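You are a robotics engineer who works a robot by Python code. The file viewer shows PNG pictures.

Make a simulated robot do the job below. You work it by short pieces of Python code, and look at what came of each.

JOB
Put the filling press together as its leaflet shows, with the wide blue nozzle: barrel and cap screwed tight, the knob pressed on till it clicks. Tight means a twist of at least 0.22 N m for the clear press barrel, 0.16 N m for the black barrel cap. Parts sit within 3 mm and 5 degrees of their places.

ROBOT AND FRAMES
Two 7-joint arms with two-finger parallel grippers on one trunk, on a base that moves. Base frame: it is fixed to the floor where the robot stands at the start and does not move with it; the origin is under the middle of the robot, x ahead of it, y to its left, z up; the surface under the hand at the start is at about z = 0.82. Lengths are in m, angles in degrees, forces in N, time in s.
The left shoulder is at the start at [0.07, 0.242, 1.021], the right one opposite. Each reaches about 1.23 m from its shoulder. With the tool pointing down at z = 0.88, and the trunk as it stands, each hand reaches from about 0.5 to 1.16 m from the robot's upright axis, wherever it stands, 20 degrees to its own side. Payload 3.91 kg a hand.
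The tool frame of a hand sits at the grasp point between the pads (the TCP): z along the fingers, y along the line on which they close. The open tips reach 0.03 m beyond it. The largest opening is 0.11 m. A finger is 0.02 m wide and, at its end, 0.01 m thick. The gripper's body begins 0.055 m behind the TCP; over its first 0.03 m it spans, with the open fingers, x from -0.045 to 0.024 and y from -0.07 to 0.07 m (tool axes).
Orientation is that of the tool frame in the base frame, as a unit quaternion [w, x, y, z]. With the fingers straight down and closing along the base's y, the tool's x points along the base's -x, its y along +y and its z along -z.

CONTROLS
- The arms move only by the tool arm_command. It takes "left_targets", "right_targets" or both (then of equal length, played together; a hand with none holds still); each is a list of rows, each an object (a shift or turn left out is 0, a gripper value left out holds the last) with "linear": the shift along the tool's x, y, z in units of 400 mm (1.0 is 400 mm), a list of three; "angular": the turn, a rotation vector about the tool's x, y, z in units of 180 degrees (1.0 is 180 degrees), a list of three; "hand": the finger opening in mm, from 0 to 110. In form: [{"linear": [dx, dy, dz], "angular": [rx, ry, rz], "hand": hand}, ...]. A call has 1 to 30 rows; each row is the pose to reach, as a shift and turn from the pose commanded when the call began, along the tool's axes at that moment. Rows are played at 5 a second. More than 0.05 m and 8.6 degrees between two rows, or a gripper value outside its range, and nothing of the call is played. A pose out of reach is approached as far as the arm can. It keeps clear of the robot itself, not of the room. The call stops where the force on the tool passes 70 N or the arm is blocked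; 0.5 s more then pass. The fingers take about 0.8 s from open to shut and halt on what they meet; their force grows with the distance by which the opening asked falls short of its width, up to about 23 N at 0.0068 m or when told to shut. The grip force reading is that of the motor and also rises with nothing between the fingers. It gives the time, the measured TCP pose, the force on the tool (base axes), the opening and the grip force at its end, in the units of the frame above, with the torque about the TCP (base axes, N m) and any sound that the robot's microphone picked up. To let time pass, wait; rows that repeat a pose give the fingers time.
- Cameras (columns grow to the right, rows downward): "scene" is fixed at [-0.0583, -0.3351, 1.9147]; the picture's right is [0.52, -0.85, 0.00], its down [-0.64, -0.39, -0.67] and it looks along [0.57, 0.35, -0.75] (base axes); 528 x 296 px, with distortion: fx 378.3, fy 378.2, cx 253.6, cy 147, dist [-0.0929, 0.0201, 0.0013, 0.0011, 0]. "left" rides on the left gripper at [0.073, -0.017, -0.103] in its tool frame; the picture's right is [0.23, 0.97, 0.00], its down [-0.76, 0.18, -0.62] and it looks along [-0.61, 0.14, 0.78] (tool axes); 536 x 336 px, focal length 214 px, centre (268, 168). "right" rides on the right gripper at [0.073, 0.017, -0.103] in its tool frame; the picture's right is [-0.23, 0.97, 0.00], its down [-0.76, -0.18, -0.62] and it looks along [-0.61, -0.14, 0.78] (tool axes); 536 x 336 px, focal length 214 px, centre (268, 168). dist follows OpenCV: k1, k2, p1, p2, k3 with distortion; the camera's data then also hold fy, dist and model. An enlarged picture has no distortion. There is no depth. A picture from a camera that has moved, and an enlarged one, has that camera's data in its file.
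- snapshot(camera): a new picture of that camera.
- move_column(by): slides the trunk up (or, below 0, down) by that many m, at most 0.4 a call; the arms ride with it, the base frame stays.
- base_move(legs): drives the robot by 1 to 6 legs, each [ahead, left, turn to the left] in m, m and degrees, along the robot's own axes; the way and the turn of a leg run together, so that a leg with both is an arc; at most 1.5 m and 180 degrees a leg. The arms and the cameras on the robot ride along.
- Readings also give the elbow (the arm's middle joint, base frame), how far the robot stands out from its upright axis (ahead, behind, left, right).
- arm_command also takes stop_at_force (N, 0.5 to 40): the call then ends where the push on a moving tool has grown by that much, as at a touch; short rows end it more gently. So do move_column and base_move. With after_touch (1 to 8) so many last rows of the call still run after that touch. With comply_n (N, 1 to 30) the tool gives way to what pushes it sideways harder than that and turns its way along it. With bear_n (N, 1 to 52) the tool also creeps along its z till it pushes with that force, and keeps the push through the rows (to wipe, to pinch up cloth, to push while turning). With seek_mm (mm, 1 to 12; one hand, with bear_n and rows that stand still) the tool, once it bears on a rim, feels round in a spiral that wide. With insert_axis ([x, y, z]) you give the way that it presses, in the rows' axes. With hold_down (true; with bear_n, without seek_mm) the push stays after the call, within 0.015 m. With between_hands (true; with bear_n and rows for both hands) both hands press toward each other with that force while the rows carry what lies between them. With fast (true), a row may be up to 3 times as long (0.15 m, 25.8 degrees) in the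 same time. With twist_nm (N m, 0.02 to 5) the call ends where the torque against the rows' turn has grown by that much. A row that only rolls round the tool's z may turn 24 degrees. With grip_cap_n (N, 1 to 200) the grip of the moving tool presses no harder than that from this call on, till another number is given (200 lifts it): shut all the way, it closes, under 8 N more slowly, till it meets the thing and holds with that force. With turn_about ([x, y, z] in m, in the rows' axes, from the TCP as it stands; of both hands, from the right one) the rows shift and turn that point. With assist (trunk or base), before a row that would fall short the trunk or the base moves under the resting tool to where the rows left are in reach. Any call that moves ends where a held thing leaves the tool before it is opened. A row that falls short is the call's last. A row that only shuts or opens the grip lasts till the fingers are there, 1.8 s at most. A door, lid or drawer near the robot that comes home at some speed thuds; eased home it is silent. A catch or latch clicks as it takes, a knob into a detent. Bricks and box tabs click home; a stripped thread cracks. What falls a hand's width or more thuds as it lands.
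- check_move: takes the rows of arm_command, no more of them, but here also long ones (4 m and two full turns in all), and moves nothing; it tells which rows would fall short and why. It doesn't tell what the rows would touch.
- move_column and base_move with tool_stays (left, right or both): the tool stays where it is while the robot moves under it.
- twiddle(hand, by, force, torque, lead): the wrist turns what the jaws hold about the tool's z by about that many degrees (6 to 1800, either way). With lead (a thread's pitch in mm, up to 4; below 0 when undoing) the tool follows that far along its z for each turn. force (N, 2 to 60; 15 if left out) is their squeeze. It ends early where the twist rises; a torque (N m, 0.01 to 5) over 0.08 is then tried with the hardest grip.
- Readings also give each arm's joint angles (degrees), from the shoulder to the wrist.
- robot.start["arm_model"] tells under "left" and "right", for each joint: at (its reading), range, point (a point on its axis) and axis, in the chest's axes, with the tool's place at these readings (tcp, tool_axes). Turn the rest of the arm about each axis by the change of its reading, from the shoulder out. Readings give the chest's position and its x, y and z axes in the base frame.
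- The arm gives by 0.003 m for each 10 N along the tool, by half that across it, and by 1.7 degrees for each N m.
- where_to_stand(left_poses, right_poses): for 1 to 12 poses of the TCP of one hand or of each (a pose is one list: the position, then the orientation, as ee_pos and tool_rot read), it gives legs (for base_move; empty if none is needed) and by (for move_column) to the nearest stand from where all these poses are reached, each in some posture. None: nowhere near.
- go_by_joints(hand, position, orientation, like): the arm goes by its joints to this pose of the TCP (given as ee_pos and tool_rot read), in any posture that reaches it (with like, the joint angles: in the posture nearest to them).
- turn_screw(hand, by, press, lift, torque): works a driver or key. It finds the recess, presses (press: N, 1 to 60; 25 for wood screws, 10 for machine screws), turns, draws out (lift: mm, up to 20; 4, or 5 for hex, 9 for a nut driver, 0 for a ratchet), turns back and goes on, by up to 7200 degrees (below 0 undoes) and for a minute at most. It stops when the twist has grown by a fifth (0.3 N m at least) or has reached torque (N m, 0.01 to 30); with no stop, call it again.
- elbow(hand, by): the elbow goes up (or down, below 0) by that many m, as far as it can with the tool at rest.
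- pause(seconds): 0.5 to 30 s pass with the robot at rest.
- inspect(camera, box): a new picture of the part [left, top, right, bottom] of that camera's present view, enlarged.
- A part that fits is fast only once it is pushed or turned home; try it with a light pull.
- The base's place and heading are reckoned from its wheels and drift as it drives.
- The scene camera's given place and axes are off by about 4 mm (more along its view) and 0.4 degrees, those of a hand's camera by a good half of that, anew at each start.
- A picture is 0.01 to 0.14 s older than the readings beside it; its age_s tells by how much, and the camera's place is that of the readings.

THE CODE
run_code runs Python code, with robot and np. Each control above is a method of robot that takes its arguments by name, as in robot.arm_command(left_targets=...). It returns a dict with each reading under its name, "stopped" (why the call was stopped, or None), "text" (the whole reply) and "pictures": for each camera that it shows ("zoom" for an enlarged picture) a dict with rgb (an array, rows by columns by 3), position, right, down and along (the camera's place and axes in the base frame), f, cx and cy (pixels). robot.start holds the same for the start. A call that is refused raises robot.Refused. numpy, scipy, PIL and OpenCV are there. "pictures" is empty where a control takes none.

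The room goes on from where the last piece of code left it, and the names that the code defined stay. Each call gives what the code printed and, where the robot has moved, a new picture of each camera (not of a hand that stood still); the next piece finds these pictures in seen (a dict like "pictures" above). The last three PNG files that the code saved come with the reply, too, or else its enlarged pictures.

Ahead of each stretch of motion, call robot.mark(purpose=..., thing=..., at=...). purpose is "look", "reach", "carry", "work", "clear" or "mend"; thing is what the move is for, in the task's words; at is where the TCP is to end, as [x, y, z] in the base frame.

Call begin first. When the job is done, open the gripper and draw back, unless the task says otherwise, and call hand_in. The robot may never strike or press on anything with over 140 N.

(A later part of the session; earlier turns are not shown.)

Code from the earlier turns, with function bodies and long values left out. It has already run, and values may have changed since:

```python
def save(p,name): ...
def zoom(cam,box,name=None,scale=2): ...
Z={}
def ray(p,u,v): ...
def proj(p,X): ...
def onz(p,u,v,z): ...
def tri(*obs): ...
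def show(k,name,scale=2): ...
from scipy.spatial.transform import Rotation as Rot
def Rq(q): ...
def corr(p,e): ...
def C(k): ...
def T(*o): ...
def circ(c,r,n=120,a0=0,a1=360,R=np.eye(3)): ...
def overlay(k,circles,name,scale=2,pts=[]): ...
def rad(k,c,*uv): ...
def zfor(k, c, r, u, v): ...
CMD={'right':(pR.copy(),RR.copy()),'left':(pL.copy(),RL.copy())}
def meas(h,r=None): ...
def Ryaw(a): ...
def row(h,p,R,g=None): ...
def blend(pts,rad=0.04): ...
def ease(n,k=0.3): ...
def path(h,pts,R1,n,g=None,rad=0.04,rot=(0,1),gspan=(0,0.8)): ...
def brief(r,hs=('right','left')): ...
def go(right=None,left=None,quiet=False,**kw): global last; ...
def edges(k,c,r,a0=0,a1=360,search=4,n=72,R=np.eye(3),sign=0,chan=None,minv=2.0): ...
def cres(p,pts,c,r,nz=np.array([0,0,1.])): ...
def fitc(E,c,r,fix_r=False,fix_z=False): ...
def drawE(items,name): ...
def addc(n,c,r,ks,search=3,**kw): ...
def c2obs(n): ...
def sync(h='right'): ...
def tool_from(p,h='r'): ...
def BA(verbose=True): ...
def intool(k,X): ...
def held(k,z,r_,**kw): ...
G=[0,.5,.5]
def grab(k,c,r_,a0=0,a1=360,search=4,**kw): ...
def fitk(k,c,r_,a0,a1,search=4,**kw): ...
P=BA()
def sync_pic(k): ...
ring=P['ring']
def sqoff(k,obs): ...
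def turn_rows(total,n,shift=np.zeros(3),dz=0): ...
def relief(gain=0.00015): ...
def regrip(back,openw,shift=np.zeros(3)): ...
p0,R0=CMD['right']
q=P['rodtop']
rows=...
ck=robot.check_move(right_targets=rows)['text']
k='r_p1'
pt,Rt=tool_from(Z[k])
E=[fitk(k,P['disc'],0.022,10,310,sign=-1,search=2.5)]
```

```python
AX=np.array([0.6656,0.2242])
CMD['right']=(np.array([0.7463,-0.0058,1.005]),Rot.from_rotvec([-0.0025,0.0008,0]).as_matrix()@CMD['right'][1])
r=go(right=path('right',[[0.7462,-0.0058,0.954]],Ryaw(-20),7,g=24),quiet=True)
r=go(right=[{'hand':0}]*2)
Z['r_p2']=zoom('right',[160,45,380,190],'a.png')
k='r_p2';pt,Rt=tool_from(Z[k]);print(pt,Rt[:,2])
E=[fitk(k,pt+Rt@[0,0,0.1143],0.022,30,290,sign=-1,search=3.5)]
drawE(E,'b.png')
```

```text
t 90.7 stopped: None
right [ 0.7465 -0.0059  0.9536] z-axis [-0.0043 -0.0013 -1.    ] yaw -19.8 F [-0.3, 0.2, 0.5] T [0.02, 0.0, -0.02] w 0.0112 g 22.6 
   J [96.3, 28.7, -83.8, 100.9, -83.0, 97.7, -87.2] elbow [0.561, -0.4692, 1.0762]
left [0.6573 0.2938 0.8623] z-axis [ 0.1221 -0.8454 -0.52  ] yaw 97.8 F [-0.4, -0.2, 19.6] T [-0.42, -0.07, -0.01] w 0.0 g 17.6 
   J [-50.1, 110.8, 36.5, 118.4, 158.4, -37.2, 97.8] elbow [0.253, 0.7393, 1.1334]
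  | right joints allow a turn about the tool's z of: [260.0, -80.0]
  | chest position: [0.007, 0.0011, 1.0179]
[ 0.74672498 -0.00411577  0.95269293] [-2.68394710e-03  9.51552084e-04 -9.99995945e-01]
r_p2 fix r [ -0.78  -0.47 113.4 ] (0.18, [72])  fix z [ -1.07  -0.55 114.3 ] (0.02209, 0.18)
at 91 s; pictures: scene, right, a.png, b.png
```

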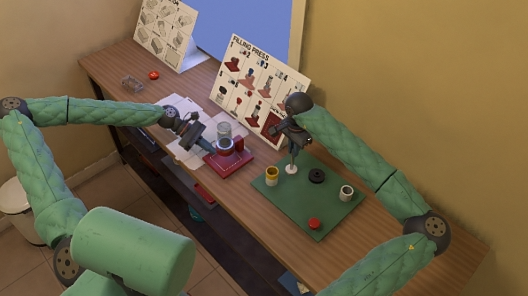

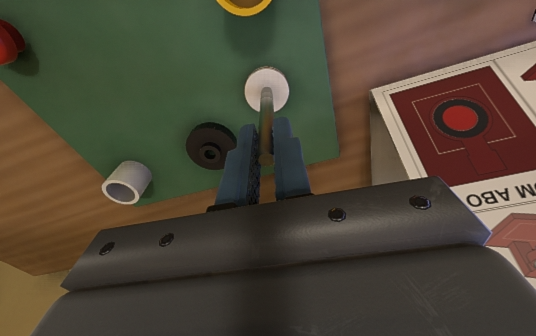

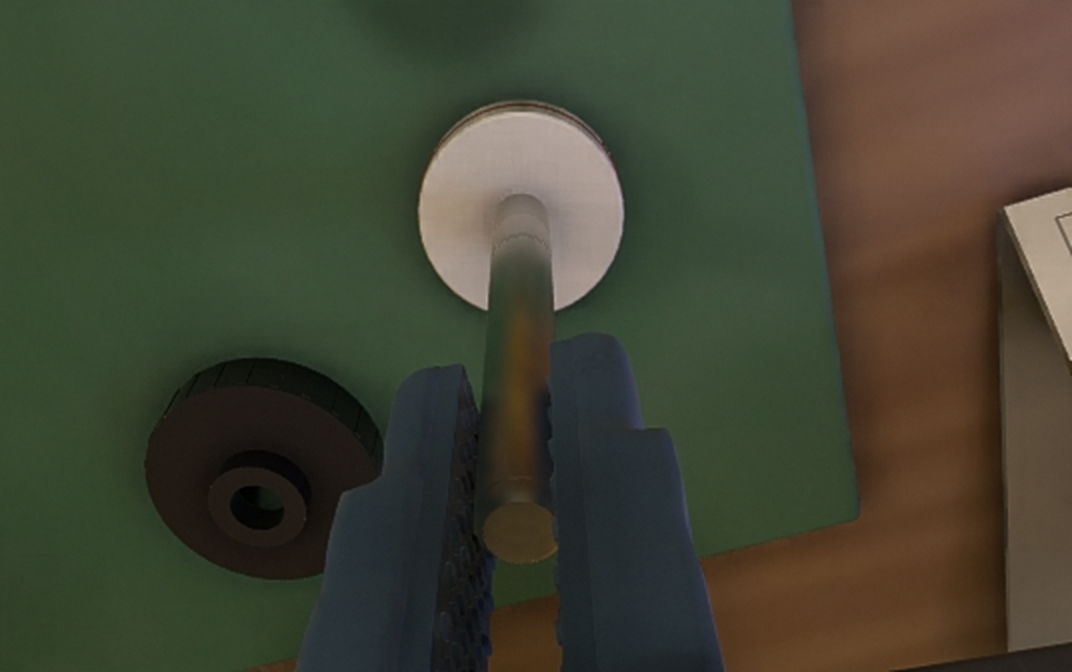

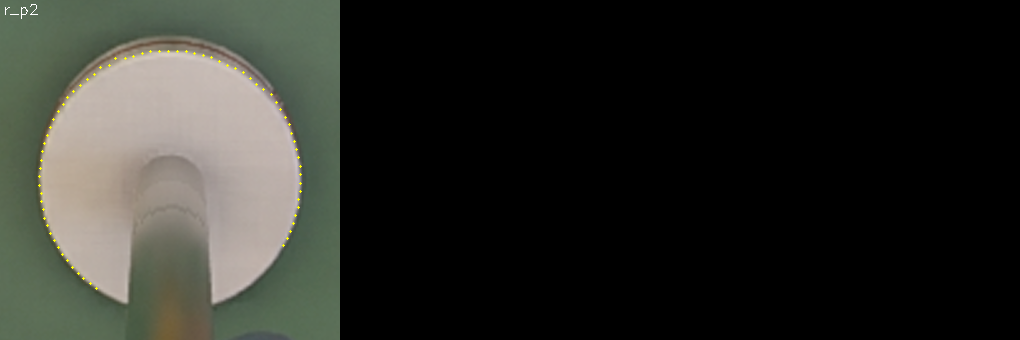

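```python
robot.mark(purpose="carry",thing="plunger",at=[*map(float,AX),1.05])
p0,R0=CMD['right']
rows=path('right',[[p0[0]-0.005,p0[1]+0.012,1.165],[*AX,1.175],[*AX,1.153]],Ryaw(0),17,rad=[0.12,0.03],rot=(0.15,0.9))
ck=robot.check_move(right_targets=rows)['text'];print(ck)
if 'every row' in ck:
    r=go(right=rows)
    Z['r_p3']=zoom('right',[200,40,340,128],'a.png')
    Z['s_p3']=zoom('scene',[190,100,260,150],'b.png')
    k='r_p3';pt,Rt=tool_from(Z[k]);print(pt,Rt[:,2])
    E=[fitk(k,pt+Rt@[0,0,0.1138],0.022,30,290,sign=-1,search=3.5)]
```

```text
every row is in reach
t 95.1 stopped: None
right [0.6665 0.2228 1.1532] z-axis [-0.002  0.002 -1.   ] yaw -0.2 F [1.0, -0.8, -0.6] T [-0.01, 0.02, 0.0] w 0.0112 g 23.2 
   J [116.0, 6.3, -85.6, 85.4, -64.8, 98.3, -97.7] elbow [0.5515, -0.2652, 1.2579]
left [0.6574 0.2938 0.8623] z-axis [ 0.1221 -0.8454 -0.52  ] yaw 97.8 F [0.3, -1.3, 19.8] T [-0.4, -0.11, -0.01] w 0.0 g 17.9 
   J [-50.1, 111.0, 36.5, 118.5, 158.4, -37.0, 97.9] elbow [0.2514, 0.7395, 1.1342]
  | right joints allow a turn about the tool's z of: [310.0, -70.0]
  | chest position: [0.008, 0.0042, 1.0174]
[0.66633906 0.2228956  1.15353677] [-0.00110794 -0.00101664 -0.99999887]
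r_p3 fix r [ 2.6000e-01 -7.0000e-02  1.1233e+02] (0.51, [72])  fix z [ -0.23  -0.19 113.8 ] (0.02215, 0.51)
at 95 s; pictures: scene, right, a.png, b.png
```

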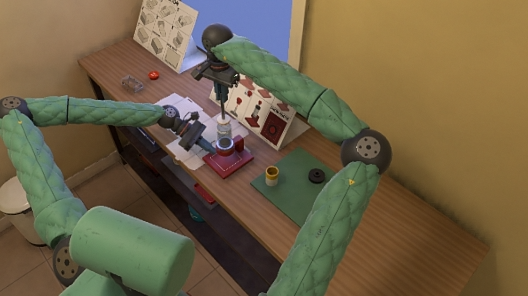

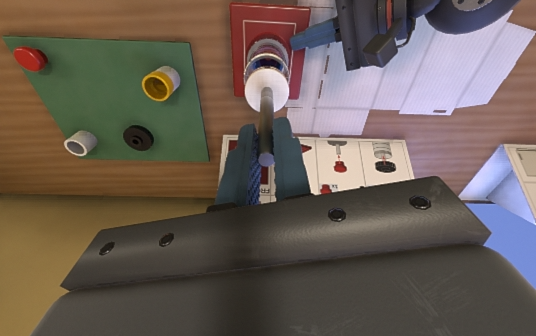

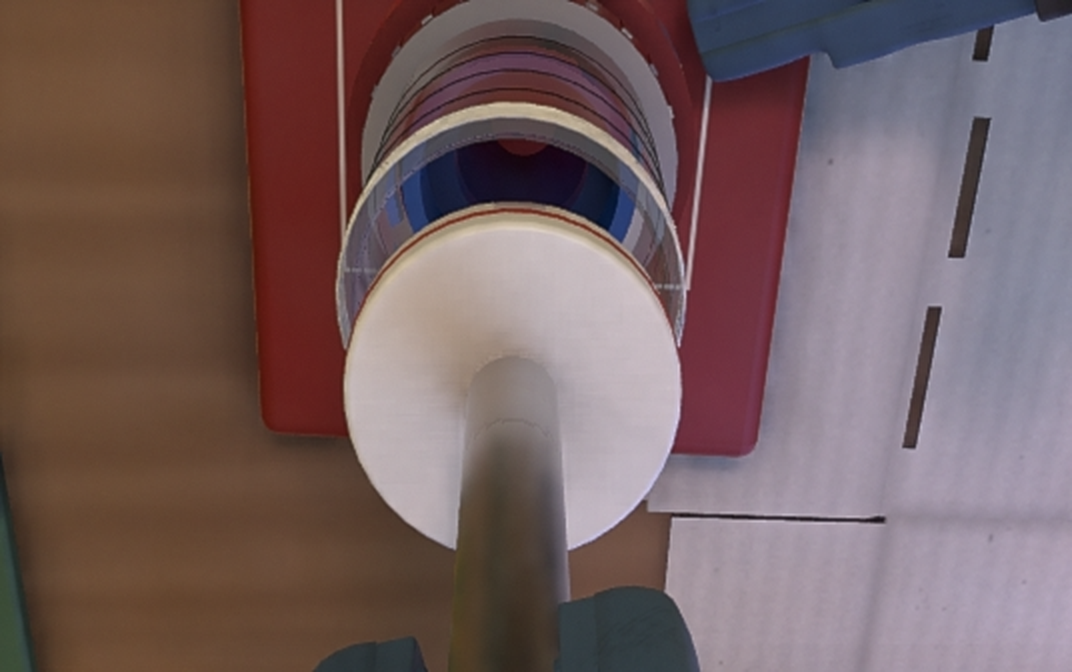

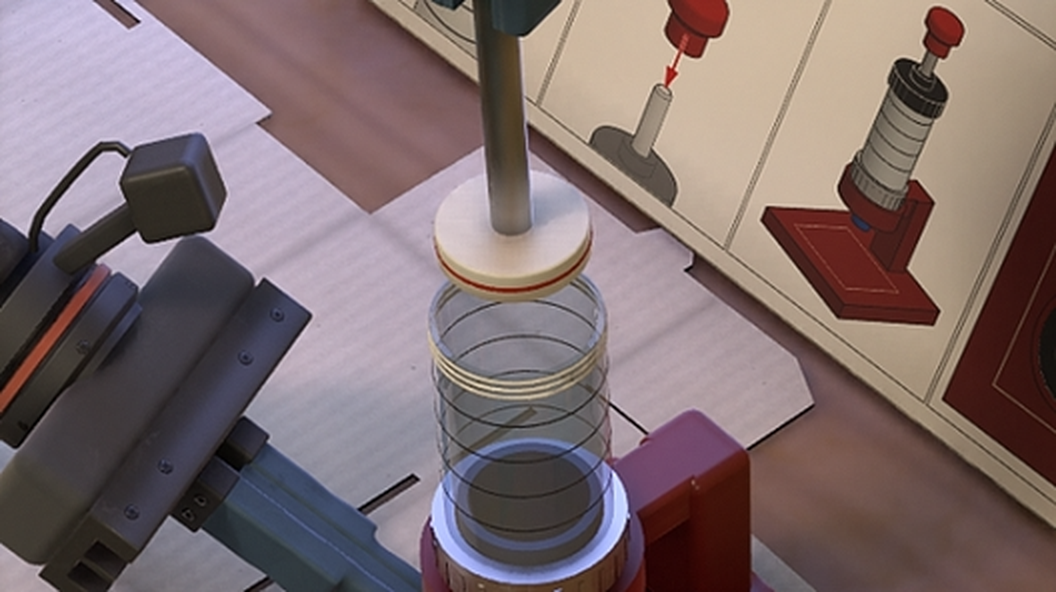

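```python
Z['r_p3b']=zoom('right',[200,10,340,98],'b.png')
k='r_p3b'
E=[fitk(k,np.array([*AX,0.9205]),0.0296,95,240,sign=-1,chan=G,search=6)]
k='r_p3'
c=pt+Rt@[-0.0008,-0.0003,0.1138]
e=np.vstack([edges(k,c,0.022,15,80,search=3,sign=-1),edges(k,c,0.022,260,320,search=3,sign=-1),edges(k,c,0.0218,110,220,search=1.6,sign=-1)])
f=fitc([(k,e)],c,0.022,fix_z=True);print(f,np.round(intool(k,f[0])*1000,2));E.append((k,e))
E.append(fitk(k,np.array([*AX,1.0025]),0.0251,115,220,sign=1,chan=[1,1,-1],search=4))
drawE(E,'a.png')
print('barrel sides',[np.round(intool(k,onz(C(k),u/2,v/2,1.002))*1000,2) for u,v in((337,295),(686,300))])
print('inner rim near',np.round(intool(k,onz(C(k),512/2,137/2,1.0055))*1000,2))
k='s_p3'
for u0,u1,v0,v1,z in((429,608,328,326,1.003),(434,592,228,226,1.038)):
    print(z,np.round((onz(C(k),u0/2,v0/2,z)+onz(C(k),u1/2,v1/2,z))/2,4))
overlay(k,[([*AX,1.0055],0.0252),([*AX,1.0396],0.022)],'c.png')
```

```text
r_p3b fix r [1.1000e-01 7.8000e-01 2.3139e+02] (0.17, [69])  fix z [ -0.24   0.7  233.04] (0.02975, 0.17)
(array([0.66715, 0.22241, 1.03974]), 0.02198, 0.09, [197]) [ -0.94  -0.37 113.8 ]
r_p3 fix r [  0.97  -0.32 148.01] (0.08, [72])  fix z [ 1.2000e-01 -5.4000e-01  1.5104e+02] (0.02541, 0.08)
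barrel sides [array([  7.65, -25.11, 151.57]), array([ -4.93,  24.95, 151.51])]
inner rim near [ 22.96   5.17 148.06]
1.003 [0.6626 0.2205 1.003 ]
1.038 [0.6668 0.223  1.038 ]
at 95 s; pictures: b.png, a.png, c.png
```

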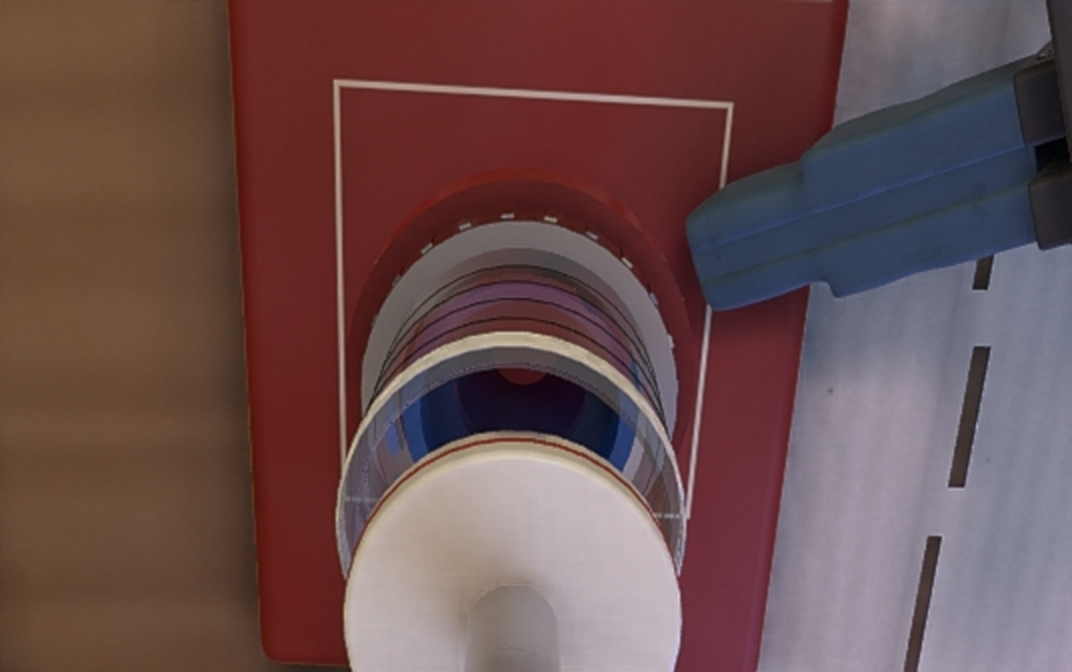

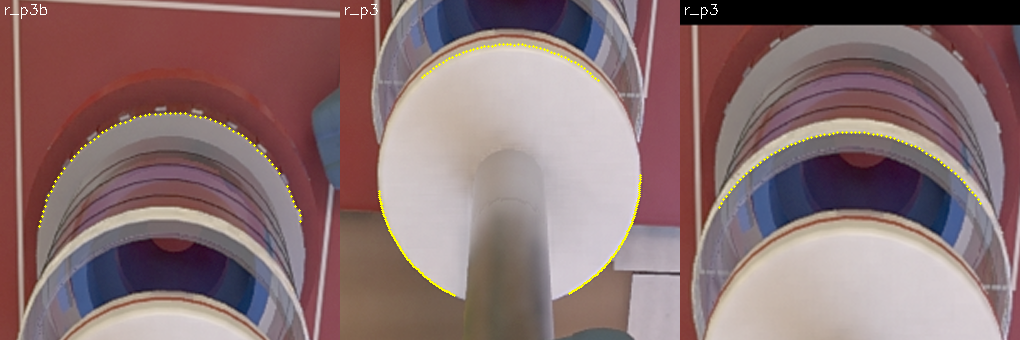

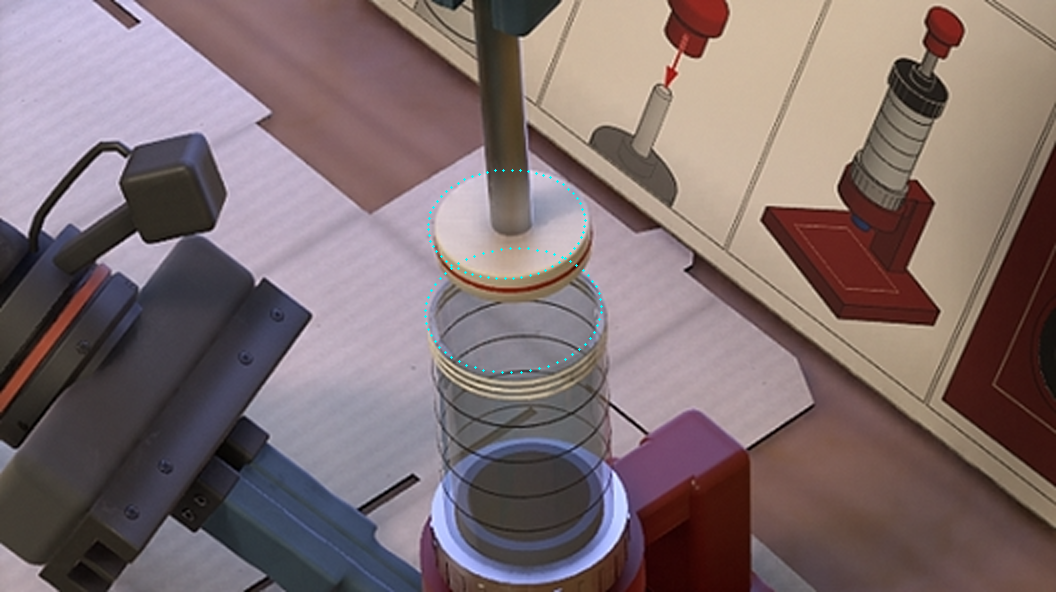

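```python
AXD=np.array([0.004,0.0115,-1]);AXD/=np.linalg.norm(AXD)
def Rax(yaw): return Rot.from_rotvec(np.cross([0,0,-1],AXD)).as_matrix()@Ryaw(yaw)
Rn=Rot.from_matrix([Rt,meas('right')[1],CMD['right'][1]]).mean().as_matrix()
CMD['right']=(pt.copy(),Rn)
TOP=pt+Rn@[0.0004,-0.0003,0.1492]; print(TOP)
OFFP=np.array([-0.001,-0.0004,0.1235]); R1=Rax(0)
at=lambda d: TOP+AXD*d-R1@OFFP
r=go(right=path('right',[at(-0.016),at(-0.005)],R1,4,rad=0.004),quiet=True)
r=go(right=[row('right',at(-0.005+0.003*(i+1)),R1) for i in range(7)],stop_at_force=6)
Z['r_p4']=zoom('right',[200,40,340,128],'a.png')
if not r['stopped']:
    r=go(right=[row('right',at(0.016+0.005*(i+1)),R1) for i in range(11)]+[row('right',at(0.071+0.002*(i+1)),R1) for i in range(7)],stop_at_force=7)
    Z['r_p4']=zoom('right',[160,45,380,190],'a.png')
Z['s_p4']=zoom('scene',[190,110,270,170],'b.png');print(tool_from(Z['r_p4'])[0])
```

```text
[0.66578395 0.2226455  1.00433718]
t 97.9 stopped: None
right [0.6636 0.2209 1.1127] z-axis [ 0.002   0.014  -0.9999] yaw 0.2 F [0.6, -0.3, -1.2] T [0.0, 0.0, 0.04] w 0.0112 g 23.0 
   J [113.6, 7.2, -86.5, 88.7, -67.0, 95.6, -96.8] elbow [0.5665, -0.2728, 1.2386]
left [0.6574 0.2939 0.8623] z-axis [ 0.1221 -0.8454 -0.52  ] yaw 97.8 F [-0.4, -0.1, 20.4] T [-0.41, -0.03, -0.02] w 0.0 g 18.2 
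   J [-50.1, 111.0, 36.5, 118.5, 158.4, -37.0, 97.9] elbow [0.2539, 0.7403, 1.1347]
  | right joints allow a turn about the tool's z of: [310.0, -80.0]
  | chest position: [0.008, 0.0042, 1.0174]
t 101.8 stopped: stopped in row 17 (right hand): the force on the tool changed by as much as was asked; the commanded pose now lies on the row's line, as far along as the tool got
right [0.6651 0.2223 1.0509] z-axis [-1.000e-04  1.400e-02 -9.999e-01] yaw 0.5 F [-1.9, -0.2, 1.3] T [-0.03, 0.07, 0.0] w 0.0112 g 23.0 
   J [110.5, 7.7, -89.0, 91.7, -69.8, 92.0, -95.6] elbow [0.5748, -0.2779, 1.2089]
left [0.6574 0.2939 0.8623] z-axis [ 0.1228 -0.8464 -0.5182] yaw 97.6 F [-0.6, -1.2, 19.3] T [-0.39, -0.08, -0.03] w 0.0 g 17.8 
   J [-50.0, 111.0, 36.5, 118.5, 158.4, -37.1, 97.9] elbow [0.2543, 0.7364, 1.1326]
  | right joints allow a turn about the tool's z of: [300.0, -80.0]
  | chest position: [0.0073, 0.0038, 1.0181]
  | stopped in row 17 (right hand): the force on the tool changed by as much as was asked; the commanded pose now lies on the row's line, as far along as the tool got
[0.66493766 0.22261094 1.0513588 ]
at 102 s; pictures: scene, right, a.png, b.png
```

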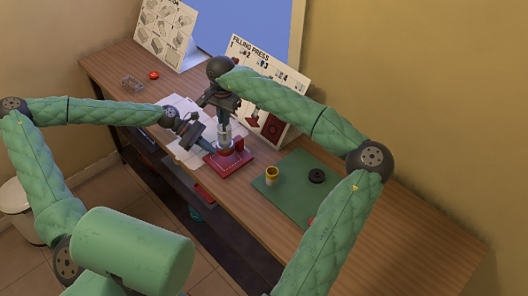

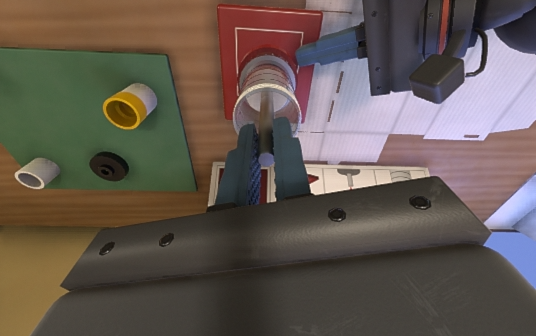

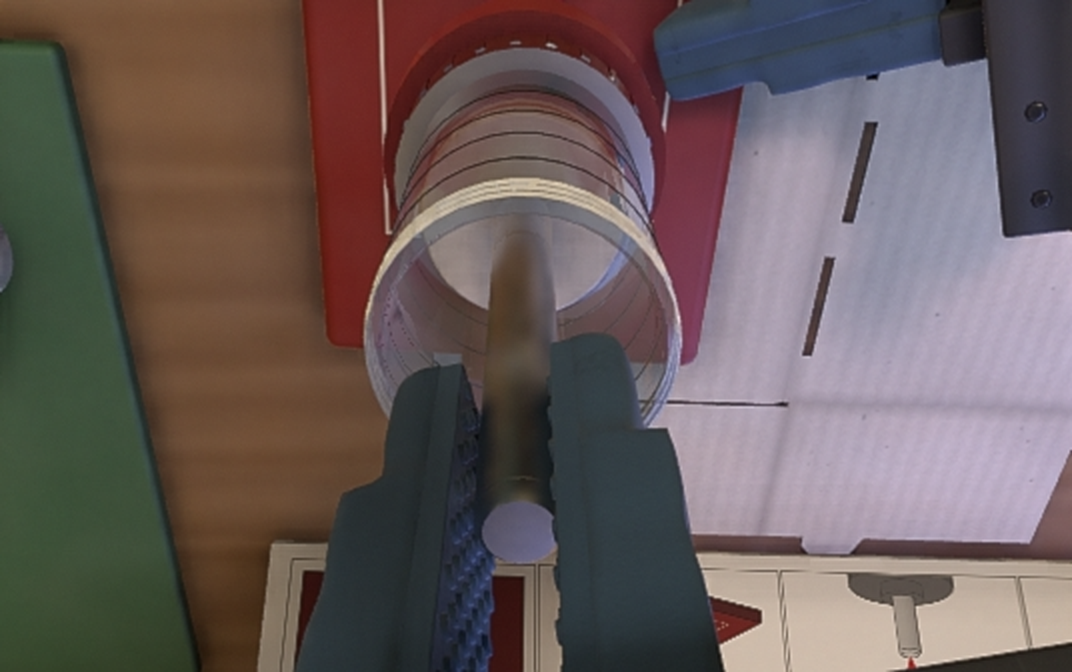

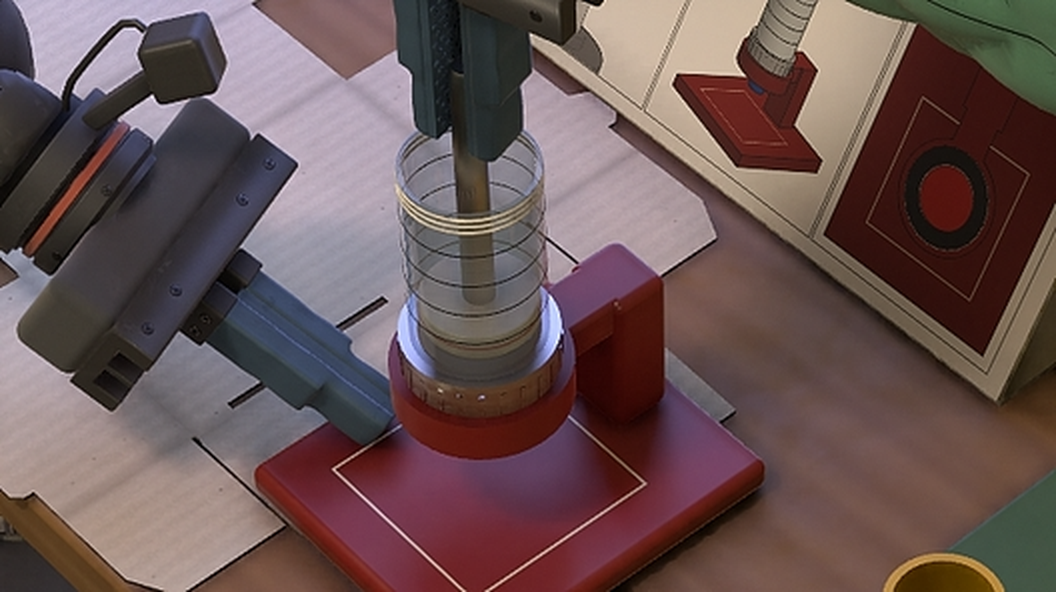

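```python
robot.mark(purpose="clear",thing="plunger",at=[0.665,0.2225,1.11])
r=go(right=[{'hand':30}],quiet=True)
Z['r_p5']=zoom('right',[160,45,380,190])
CMD['right']=(np.array([0.665,0.2224,1.0511]),Rot.from_matrix([R1,tool_from(Z['r_p5'])[1],meas('right')[1]]).mean().as_matrix())
p0,R0=CMD['right']; q=P['cap']
robot.mark(purpose="reach",thing="black barrel cap",at=[float(q[0]),float(q[1]),0.863])
rows=path('right',[[*p0[:2],1.125],[q[0],q[1],1.0],[q[0],q[1],0.90]],Ryaw(30),20,g=80,rad=[0.04,0.08],rot=(0.12,0.9),gspan=(0.0,0.6))
ck=robot.check_move(right_targets=rows)['text'];print(ck)
if 'every row' in ck:
    r=go(right=rows)
    Z['r_c1']=zoom('right',[170,45,370,170],'a.png')
    Z['s_c1']=zoom('scene',[190,105,260,155],'b.png')
    k='r_c1';pt,Rt=tool_from(Z[k]);print(pt,Rt[:,2])
    E=[fitk(k,q,0.0065,0,360,sign=1,search=7)]
```

```text
every row is in reach
t 107.4 stopped: None
right [ 0.7661 -0.097   0.9015] z-axis [ 0.  0. -1.] yaw 29.9 F [-0.7, -0.6, 0.3] T [0.0, -0.04, 0.0] w 0.0804 g 0.1 
   J [98.5, 37.0, -92.5, 102.8, -83.1, 90.7, -144.2] elbow [0.519, -0.539, 1.0849]
left [0.6573 0.2938 0.8623] z-axis [ 0.1221 -0.8454 -0.52  ] yaw 97.8 F [0.2, -0.4, 19.8] T [-0.4, -0.06, -0.02] w 0.0 g 18.6 
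   J [-50.0, 110.7, 36.5, 118.4, 158.5, -37.3, 97.8] elbow [0.2514, 0.7416, 1.1303]
  | right joints allow a turn about the tool's z of: [320.0, -20.0]
  | chest position: [0.0074, 0.0016, 1.0179]
[ 0.76631097 -0.09646282  0.89965812] [-0.00137753  0.00260797 -0.99999565]
r_c1 fix r [ 1.7  -0.75 45.2 ] (0.08, [72])  fix z [ 0.39 -1.09 47.93] (0.00662, 0.08)
at 107 s; pictures: scene, right, a.png, b.png
```

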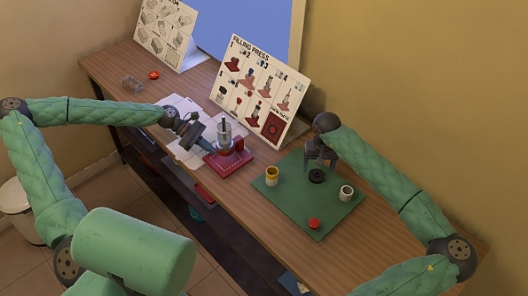

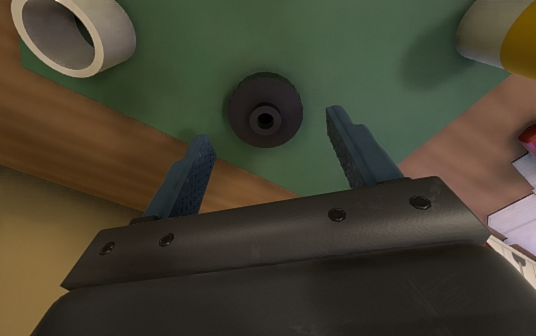

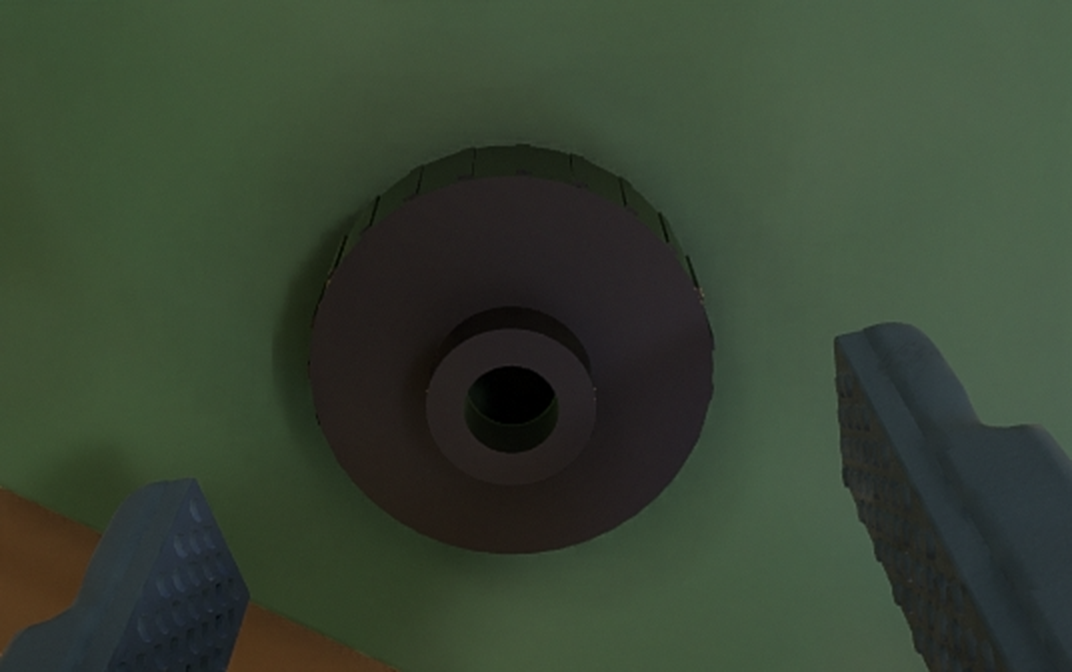

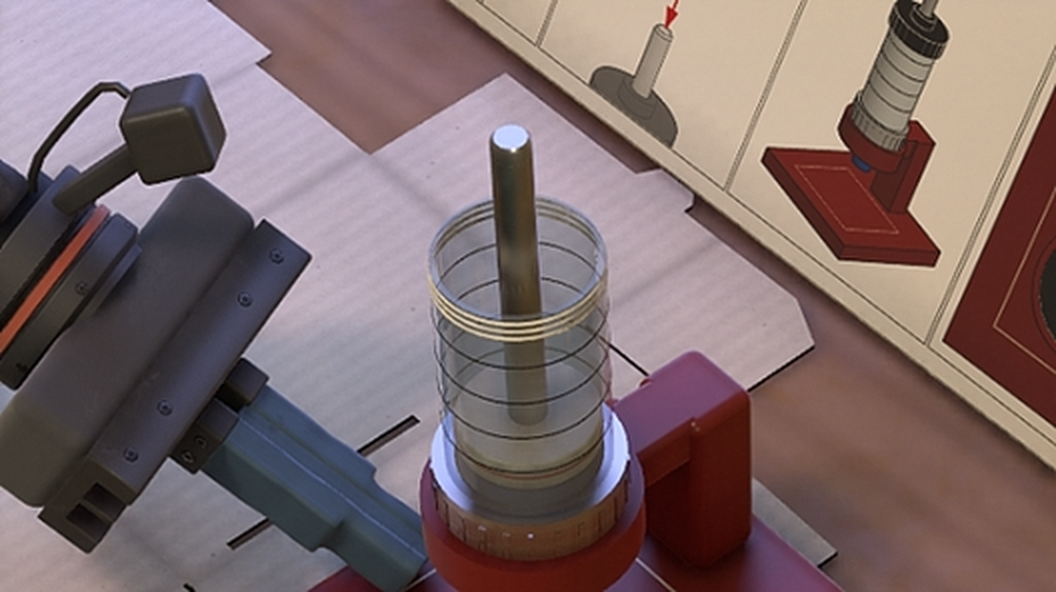

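```python
E=[fitk(k,q,0.012,-60,100,sign=0,search=8),fitk(k,q-[0,0,0.007],0.0296,0,360,sign=-1,chan=[1,-1,0],search=8)]
print('rod top',onz(C('s_c1'),511/2,137/2,1.0505))
CMD['right']=(np.array([0.7663,-0.0968,0.9004]),Ryaw(30))
p0,R0=CMD['right']
r=go(right=path('right',[p0+R0@[0.0002,-0.0011,0.015],p0+R0@[0.0002,-0.0011,0.0367]],R0,6,g=72,rad=0.008),quiet=True)
r=go(right=[{'hand':0}]*2)
Z['r_c2']=zoom('right',[170,75,370,200],'a.png')
k='r_c2';pt,Rt=tool_from(Z[k]);print(pt,Rt[:,2])
E=[fitk(k,pt+Rt@[0,0,0.012],0.00662,0,360,sign=1,search=7),fitk(k,pt+Rt@[0,0,0.019],0.0296,0,360,sign=-1,chan=[1,-1,0],search=8)]
drawE(E,'b.png')
```

```text
r_c1 fix r [ 0.15 -1.18 48.52] (0.08, [72])  fix z [ 0.44 -1.1  47.93] (0.01195, 0.08)
r_c1 fix r [-0.3  -1.31 57.64] (0.14, [66])  fix z [ 0.92 -0.99 54.93] (0.02909, 0.14)
rod top [0.6662497  0.22248588 1.0505    ]
t 109.9 stopped: None
right [ 0.7685 -0.0999  0.8632] z-axis [-0.0039 -0.001  -1.    ] yaw 29.9 F [0.4, -0.7, -0.4] T [0.01, 0.0, 0.01] w 0.0582 g 23.1 
   J [96.2, 37.1, -93.6, 103.0, -85.4, 89.0, -144.2] elbow [0.5248, -0.5402, 1.0655]
left [0.6573 0.2938 0.8623] z-axis [ 0.1221 -0.8454 -0.52  ] yaw 97.8 F [-0.3, 0.5, 21.1] T [-0.4, -0.05, 0.0] w 0.0 g 18.2 
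   J [-50.0, 110.7, 36.5, 118.4, 158.5, -37.3, 97.8] elbow [0.2514, 0.7416, 1.1303]
  | right joints allow a turn about the tool's z of: [320.0, -20.0]
  | chest position: [0.0074, 0.0016, 1.0179]
[ 0.76815167 -0.09856111  0.86241196] [-0.0043702  -0.00352855 -0.99998423]
r_c2 fix r [ 1.000e-02 -9.000e-02  1.024e+01] (0.07, [72])  fix z [-1.11 -0.37 12.  ] (0.00672, 0.07)
r_c2 fix r [-0.86 -0.32 19.83] (0.14, [69])  fix z [-0.36 -0.2  19.  ] (0.0294, 0.14)
at 110 s; pictures: scene, right, a.png, b.png
```

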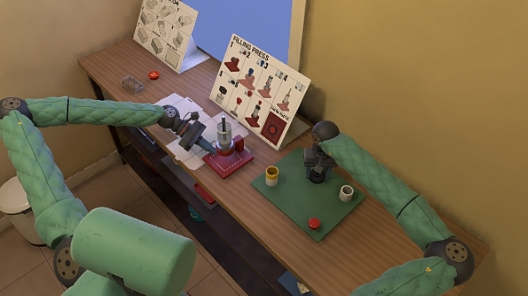

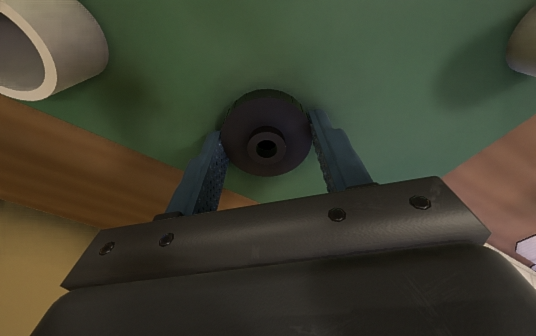

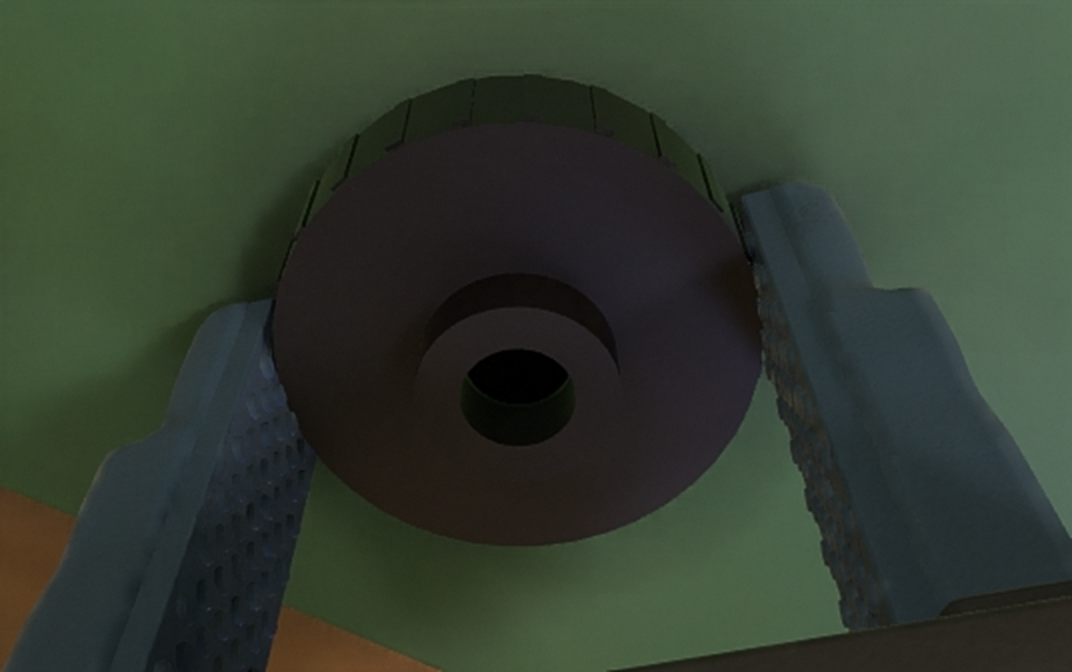

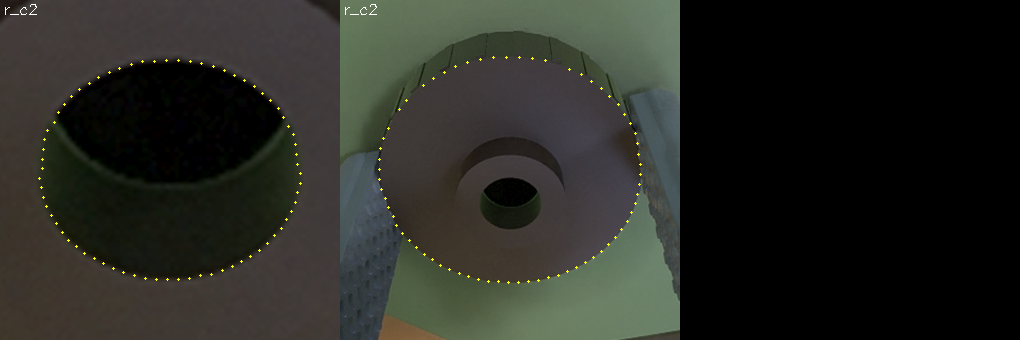

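```python
robot.mark(purpose="carry",thing="black barrel cap",at=[0.6653,0.2232,1.035])
CMD['right']=(np.array([0.768,-0.0988,0.8628]),Rot.from_matrix([R0,Rt,meas('right')[1]]).mean().as_matrix())
p0,R0=CMD['right']; RT=np.array([0.666,0.2224,1.0505])
rows=path('right',[[p0[0]-0.005,p0[1]+0.015,1.10],[RT[0],RT[1]-0.001,1.125],[RT[0],RT[1]-0.0008,1.095]],Rax(68),19,rad=[0.17,0.035],rot=(0.1,0.9))
ck=robot.check_move(right_targets=rows)['text'];print(ck)
if 'every row' in ck:
    r=go(right=rows)
    Z['r_c3']=zoom('right',[180,10,360,122],'a.png')
    Z['r_c3h']=zoom('right',[170,75,370,200])
    Z['s_c3']=zoom('scene',[190,95,260,145],'b.png')
    k='r_c3h';pt,Rt=tool_from(Z[k]);print(pt,Rt[:,2])
    E=[fitk(k,pt+Rt@[0,0,0.0104],0.00662,0,360,sign=1,search=5)]
```

```text
every row is in reach
t 114.0 stopped: None
right [0.6646 0.2228 1.0949] z-axis [ 0.0044  0.015  -0.9999] yaw 68.0 F [0.2, 0.2, 0.3] T [0.02, 0.02, 0.01] w 0.0582 g 22.8 
   J [108.9, 7.0, -82.6, 89.8, -71.6, 98.2, -162.4] elbow [0.5801, -0.2724, 1.1999]
left [0.6575 0.2938 0.8623] z-axis [ 0.1221 -0.8454 -0.52  ] yaw 97.8 F [0.2, -0.7, 18.9] T [-0.4, -0.02, 0.01] w 0.0 g 18.6 
   J [-49.9, 111.0, 36.5, 118.5, 158.4, -37.0, 98.0] elbow [0.2542, 0.7387, 1.1337]
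  | right joints allow a turn about the tool's z of: [360.0, -10.0]
  | chest position: [0.0087, 0.004, 1.0172]
[0.66378655 0.22258142 1.09516678] [ 0.00256414  0.01382357 -0.99990116]
r_c3h fix r [-3.56 -1.02 15.17] (0.19, [47])  fix z [-0.47 -0.25 10.4 ] (0.00635, 0.19)
at 114 s; pictures: scene, right, a.png, b.png
```

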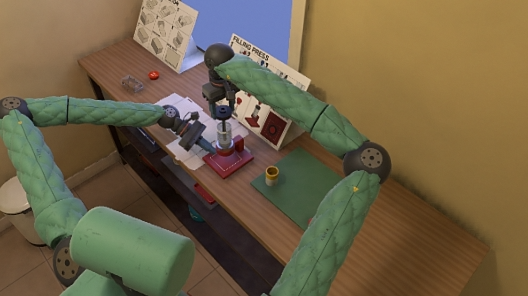

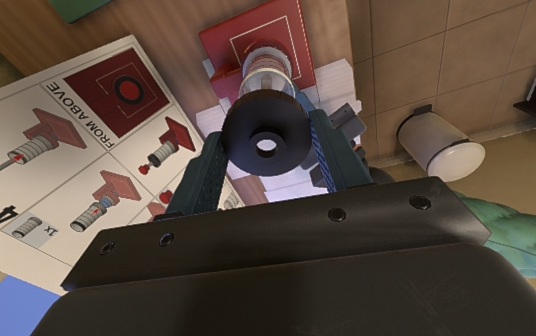

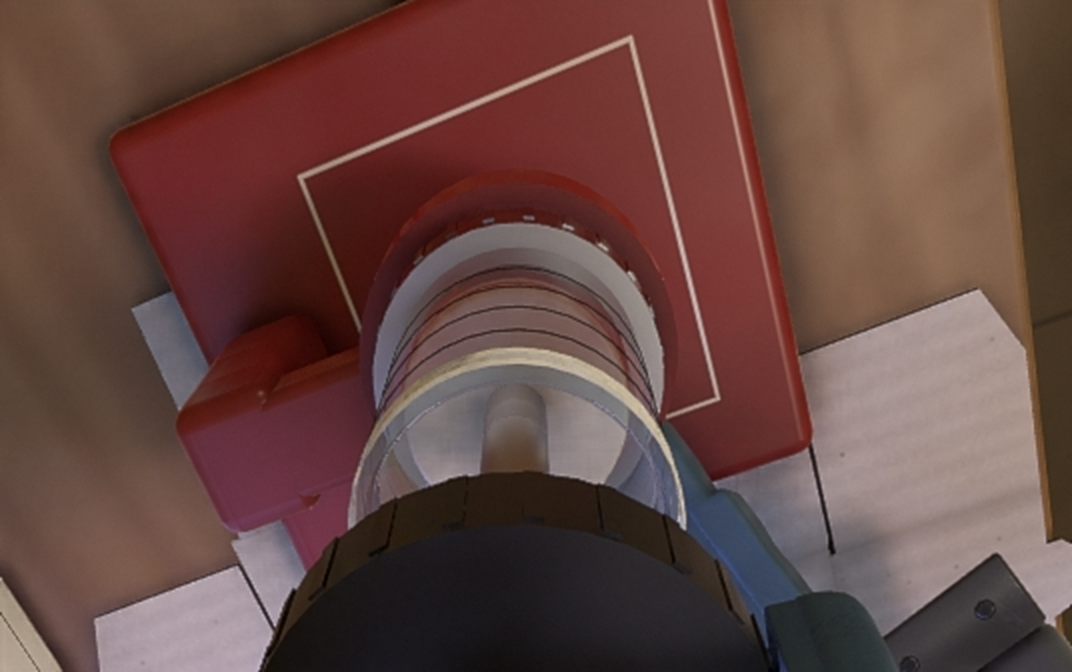

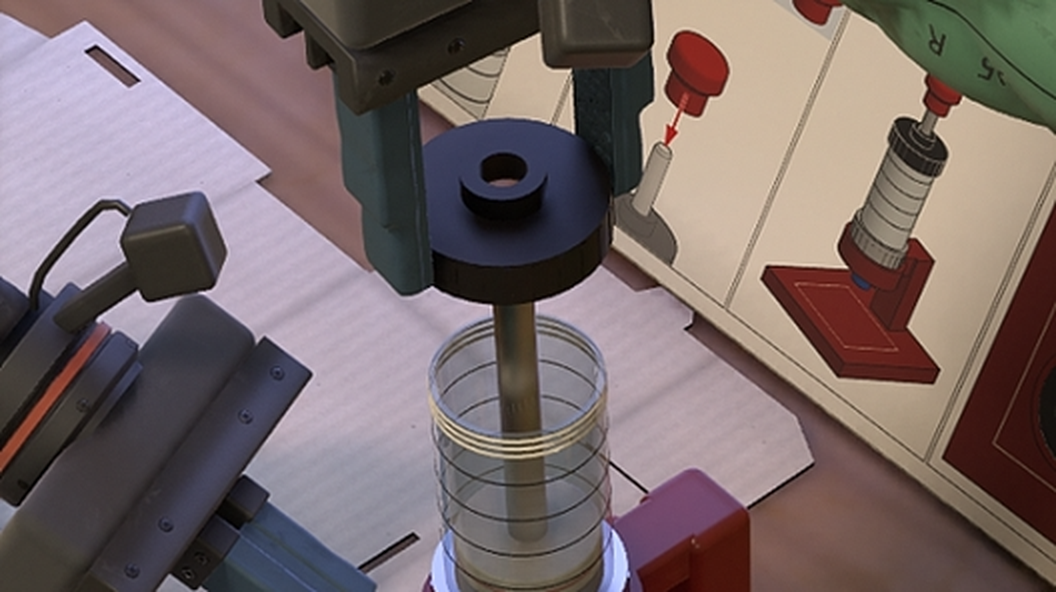

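```python
k='r_c3'
E=[fitk(k,np.array([*AX,0.9205]),0.0296,160,310,sign=-1,chan=G,search=6)]
E.append(fitk(k,np.array([*AX,1.0025]),0.0251,185,290,sign=1,chan=[1,1,-1],search=4))
E.append(fitk('r_c3h',pt+Rt@[0,0,0.0104],0.00662,0,360,sign=0,search=2))
print('barrel sides',[np.round(intool(k,onz(C(k),u/2,v/2,1.002))*1000,2) for u,v in((348,520),(687,520))])
print('rod',[np.round(intool(k,onz(C(k),u/2,v/2,0.97))*1000,2) for u,v in((480,468),(550,468))])
k='s_c3'
ch=onz(C(k),503.5/2,169/2,1.0846); print('cap hole',ch)
rt=onz(C('s_c1'),511/2,137/2,1.0505); print('rod top - hole along axis',np.round((rt-(ch+AXD*0.0341))*1000,2))
k='r_p5';p5,R5=tool_from(Z[k])
E.append(fitk(k,np.array([*AX,0.9205]),0.0296,95,240,sign=-1,chan=G,search=6))
E.append(fitk(k,np.array([0.665,0.223,1.0025]),0.0251,115,220,sign=1,chan=[1,1,-1],search=4))
print('rod top in p5',np.round(intool(k,onz(C(k),519/2,531/2,p5[2]+0.0005))*1000,2))
drawE(E,'a.png');show('r_p5','b.png')
```

```text
r_c3 fix r [ 1.100e-01 -1.200e-01  1.735e+02] (0.1, [70])  fix z [ -0.19  -0.19 174.69] (0.02973, 0.1)
r_c3 fix r [ 0.18 -0.19 91.41] (0.07, [72])  fix z [-0.3  -0.31 92.68] (0.02527, 0.07)
r_c3h fix r [1.59 0.31 7.95] (0.15, [64])  fix z [ 1.00e-02 -8.00e-02  1.04e+01] (0.00677, 0.15)
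barrel sides [array([  8.28, -24.85,  92.99]), array([-3.83, 25.71, 93.3 ])]
rod [array([  1.24,  -6.64, 125.14]), array([ -1.6 ,   5.23, 125.22])]
cap hole [0.66463047 0.22147204 1.0846    ]
rod top - hole along axis [ 1.48  0.62 -0.  ]
r_p5 fix r [  0.79  -0.52 128.39] (0.14, [70])  fix z [  0.22  -0.67 130.27] (0.02984, 0.14)
r_p5 fix r [ 0.69 -0.48 47.3 ] (0.09, [72])  fix z [ 0.24 -0.6  48.25] (0.02526, 0.09)
rod top in p5 [ 0.08 -0.23 -0.5 ]
at 114 s; pictures: a.png, b.png
```

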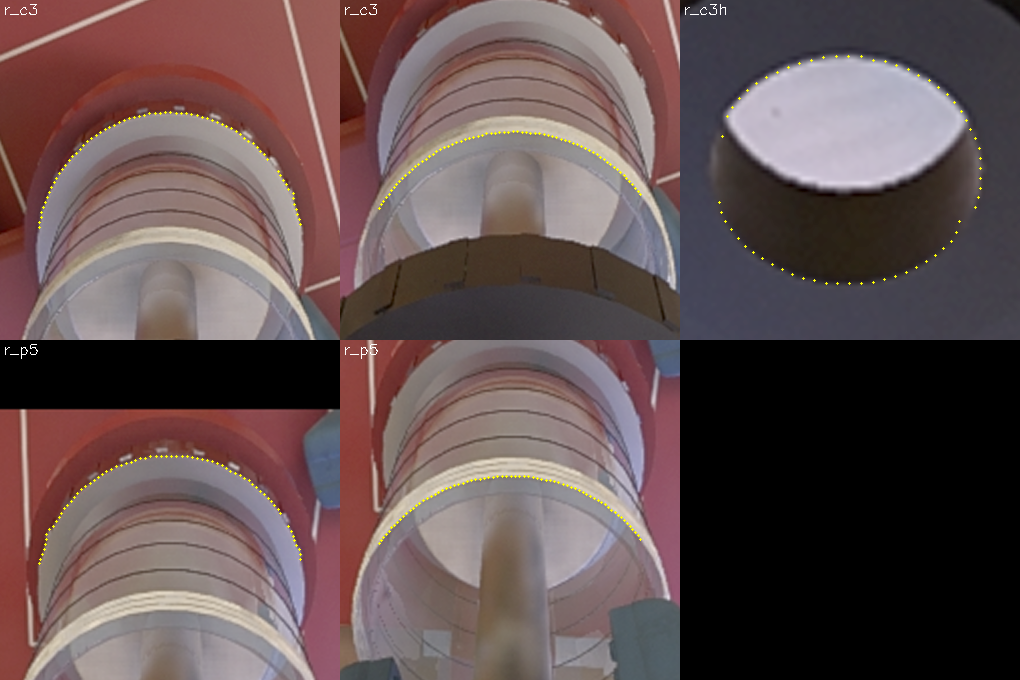

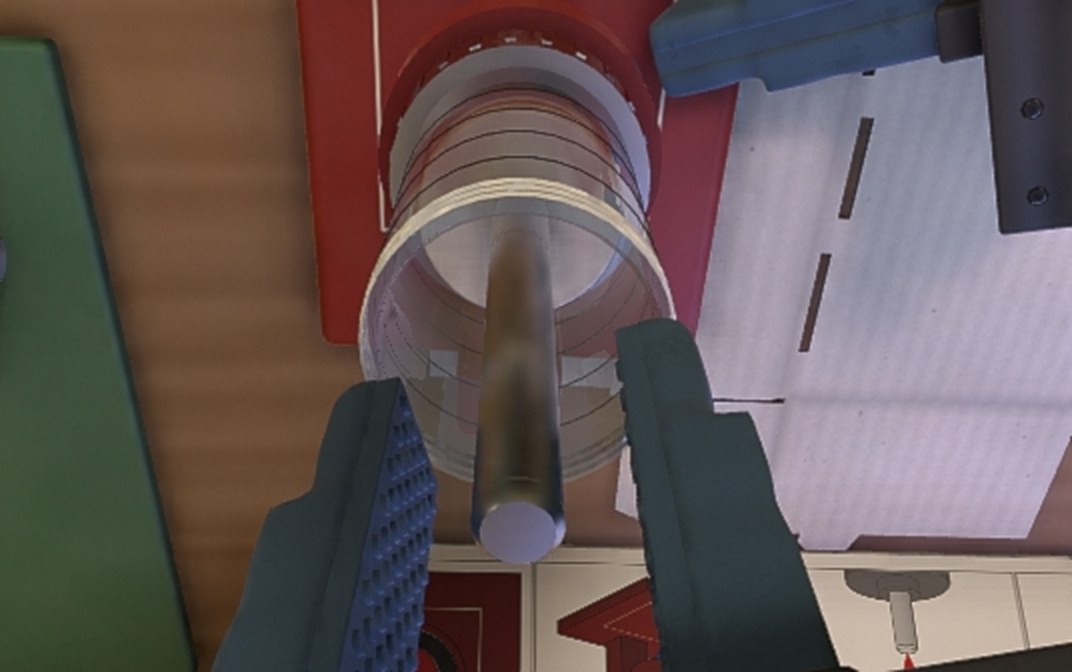

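```python
def L(x,y,z,**k): return dict({'linear':[x/400,y/400,z/400]},**k)
rows=[L(0,-0.3,z) for z in [4,9,14,18,21,24,27,31,36,41,46,51,54,56,58,60,62,64,66,68,70]]
r=go(right=rows,stop_at_force=6)
Z['r_c4']=zoom('right',[150,45,390,195],'a.png')
Z['s_c4']=zoom('scene',[190,105,260,155],'b.png')
k='r_c4';pt,Rt=tool_from(Z[k]);print(pt,Rt[:,2])
E=[fitk(k,np.array([*AX,0.9205]),0.0296,180,300,sign=-1,chan=G,search=6),fitk(k,pt+Rt@[0,0,0.0184],0.0293,0,120,sign=1,search=4)]
```

```text
t 118.2 stopped: stopped in row 18 (right hand): the force on the tool changed by as much as was asked; the commanded pose now lies on the row's line, as far along as the tool got
right [0.6629 0.2216 1.037 ] z-axis [ 0.0071  0.0145 -0.9999] yaw 68.0 F [-0.3, -1.6, 2.2] T [0.0, -0.02, -0.03] w 0.058 g 22.8 
   J [105.6, 7.6, -84.5, 92.6, -74.8, 95.5, -161.2] elbow [0.5908, -0.2771, 1.165]
left [0.6574 0.2938 0.8623] z-axis [ 0.1221 -0.8454 -0.52  ] yaw 97.8 F [-0.6, -0.2, 19.4] T [-0.4, -0.03, -0.01] w 0.0 g 18.1 
   J [-49.9, 111.0, 36.5, 118.5, 158.4, -37.1, 98.0] elbow [0.252, 0.7411, 1.1338]
  | right joints allow a turn about the tool's z of: [360.0, -10.0]
  | chest position: [0.0085, 0.0039, 1.0172]
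  | stopped in row 18 (right hand): the force on the tool changed by as much as was asked; the commanded pose now lies on the row's line, as far along as the tool got
[0.66456506 0.2231624  1.03557453] [ 0.00568227  0.01336296 -0.99989457]
r_c4 fix r [-4.0000e-01 -9.0000e-02  1.1616e+02] (0.1, [68])  fix z [-4.0000e-02 -0.0000e+00  1.1509e+02] (0.02945, 0.1)
r_c4 fix r [-0.91 -0.13 19.07] (0.1, [53])  fix z [-0.51 -0.04 18.4 ] (0.02914, 0.1)
at 118 s; pictures: scene, right, a.png, b.png
```

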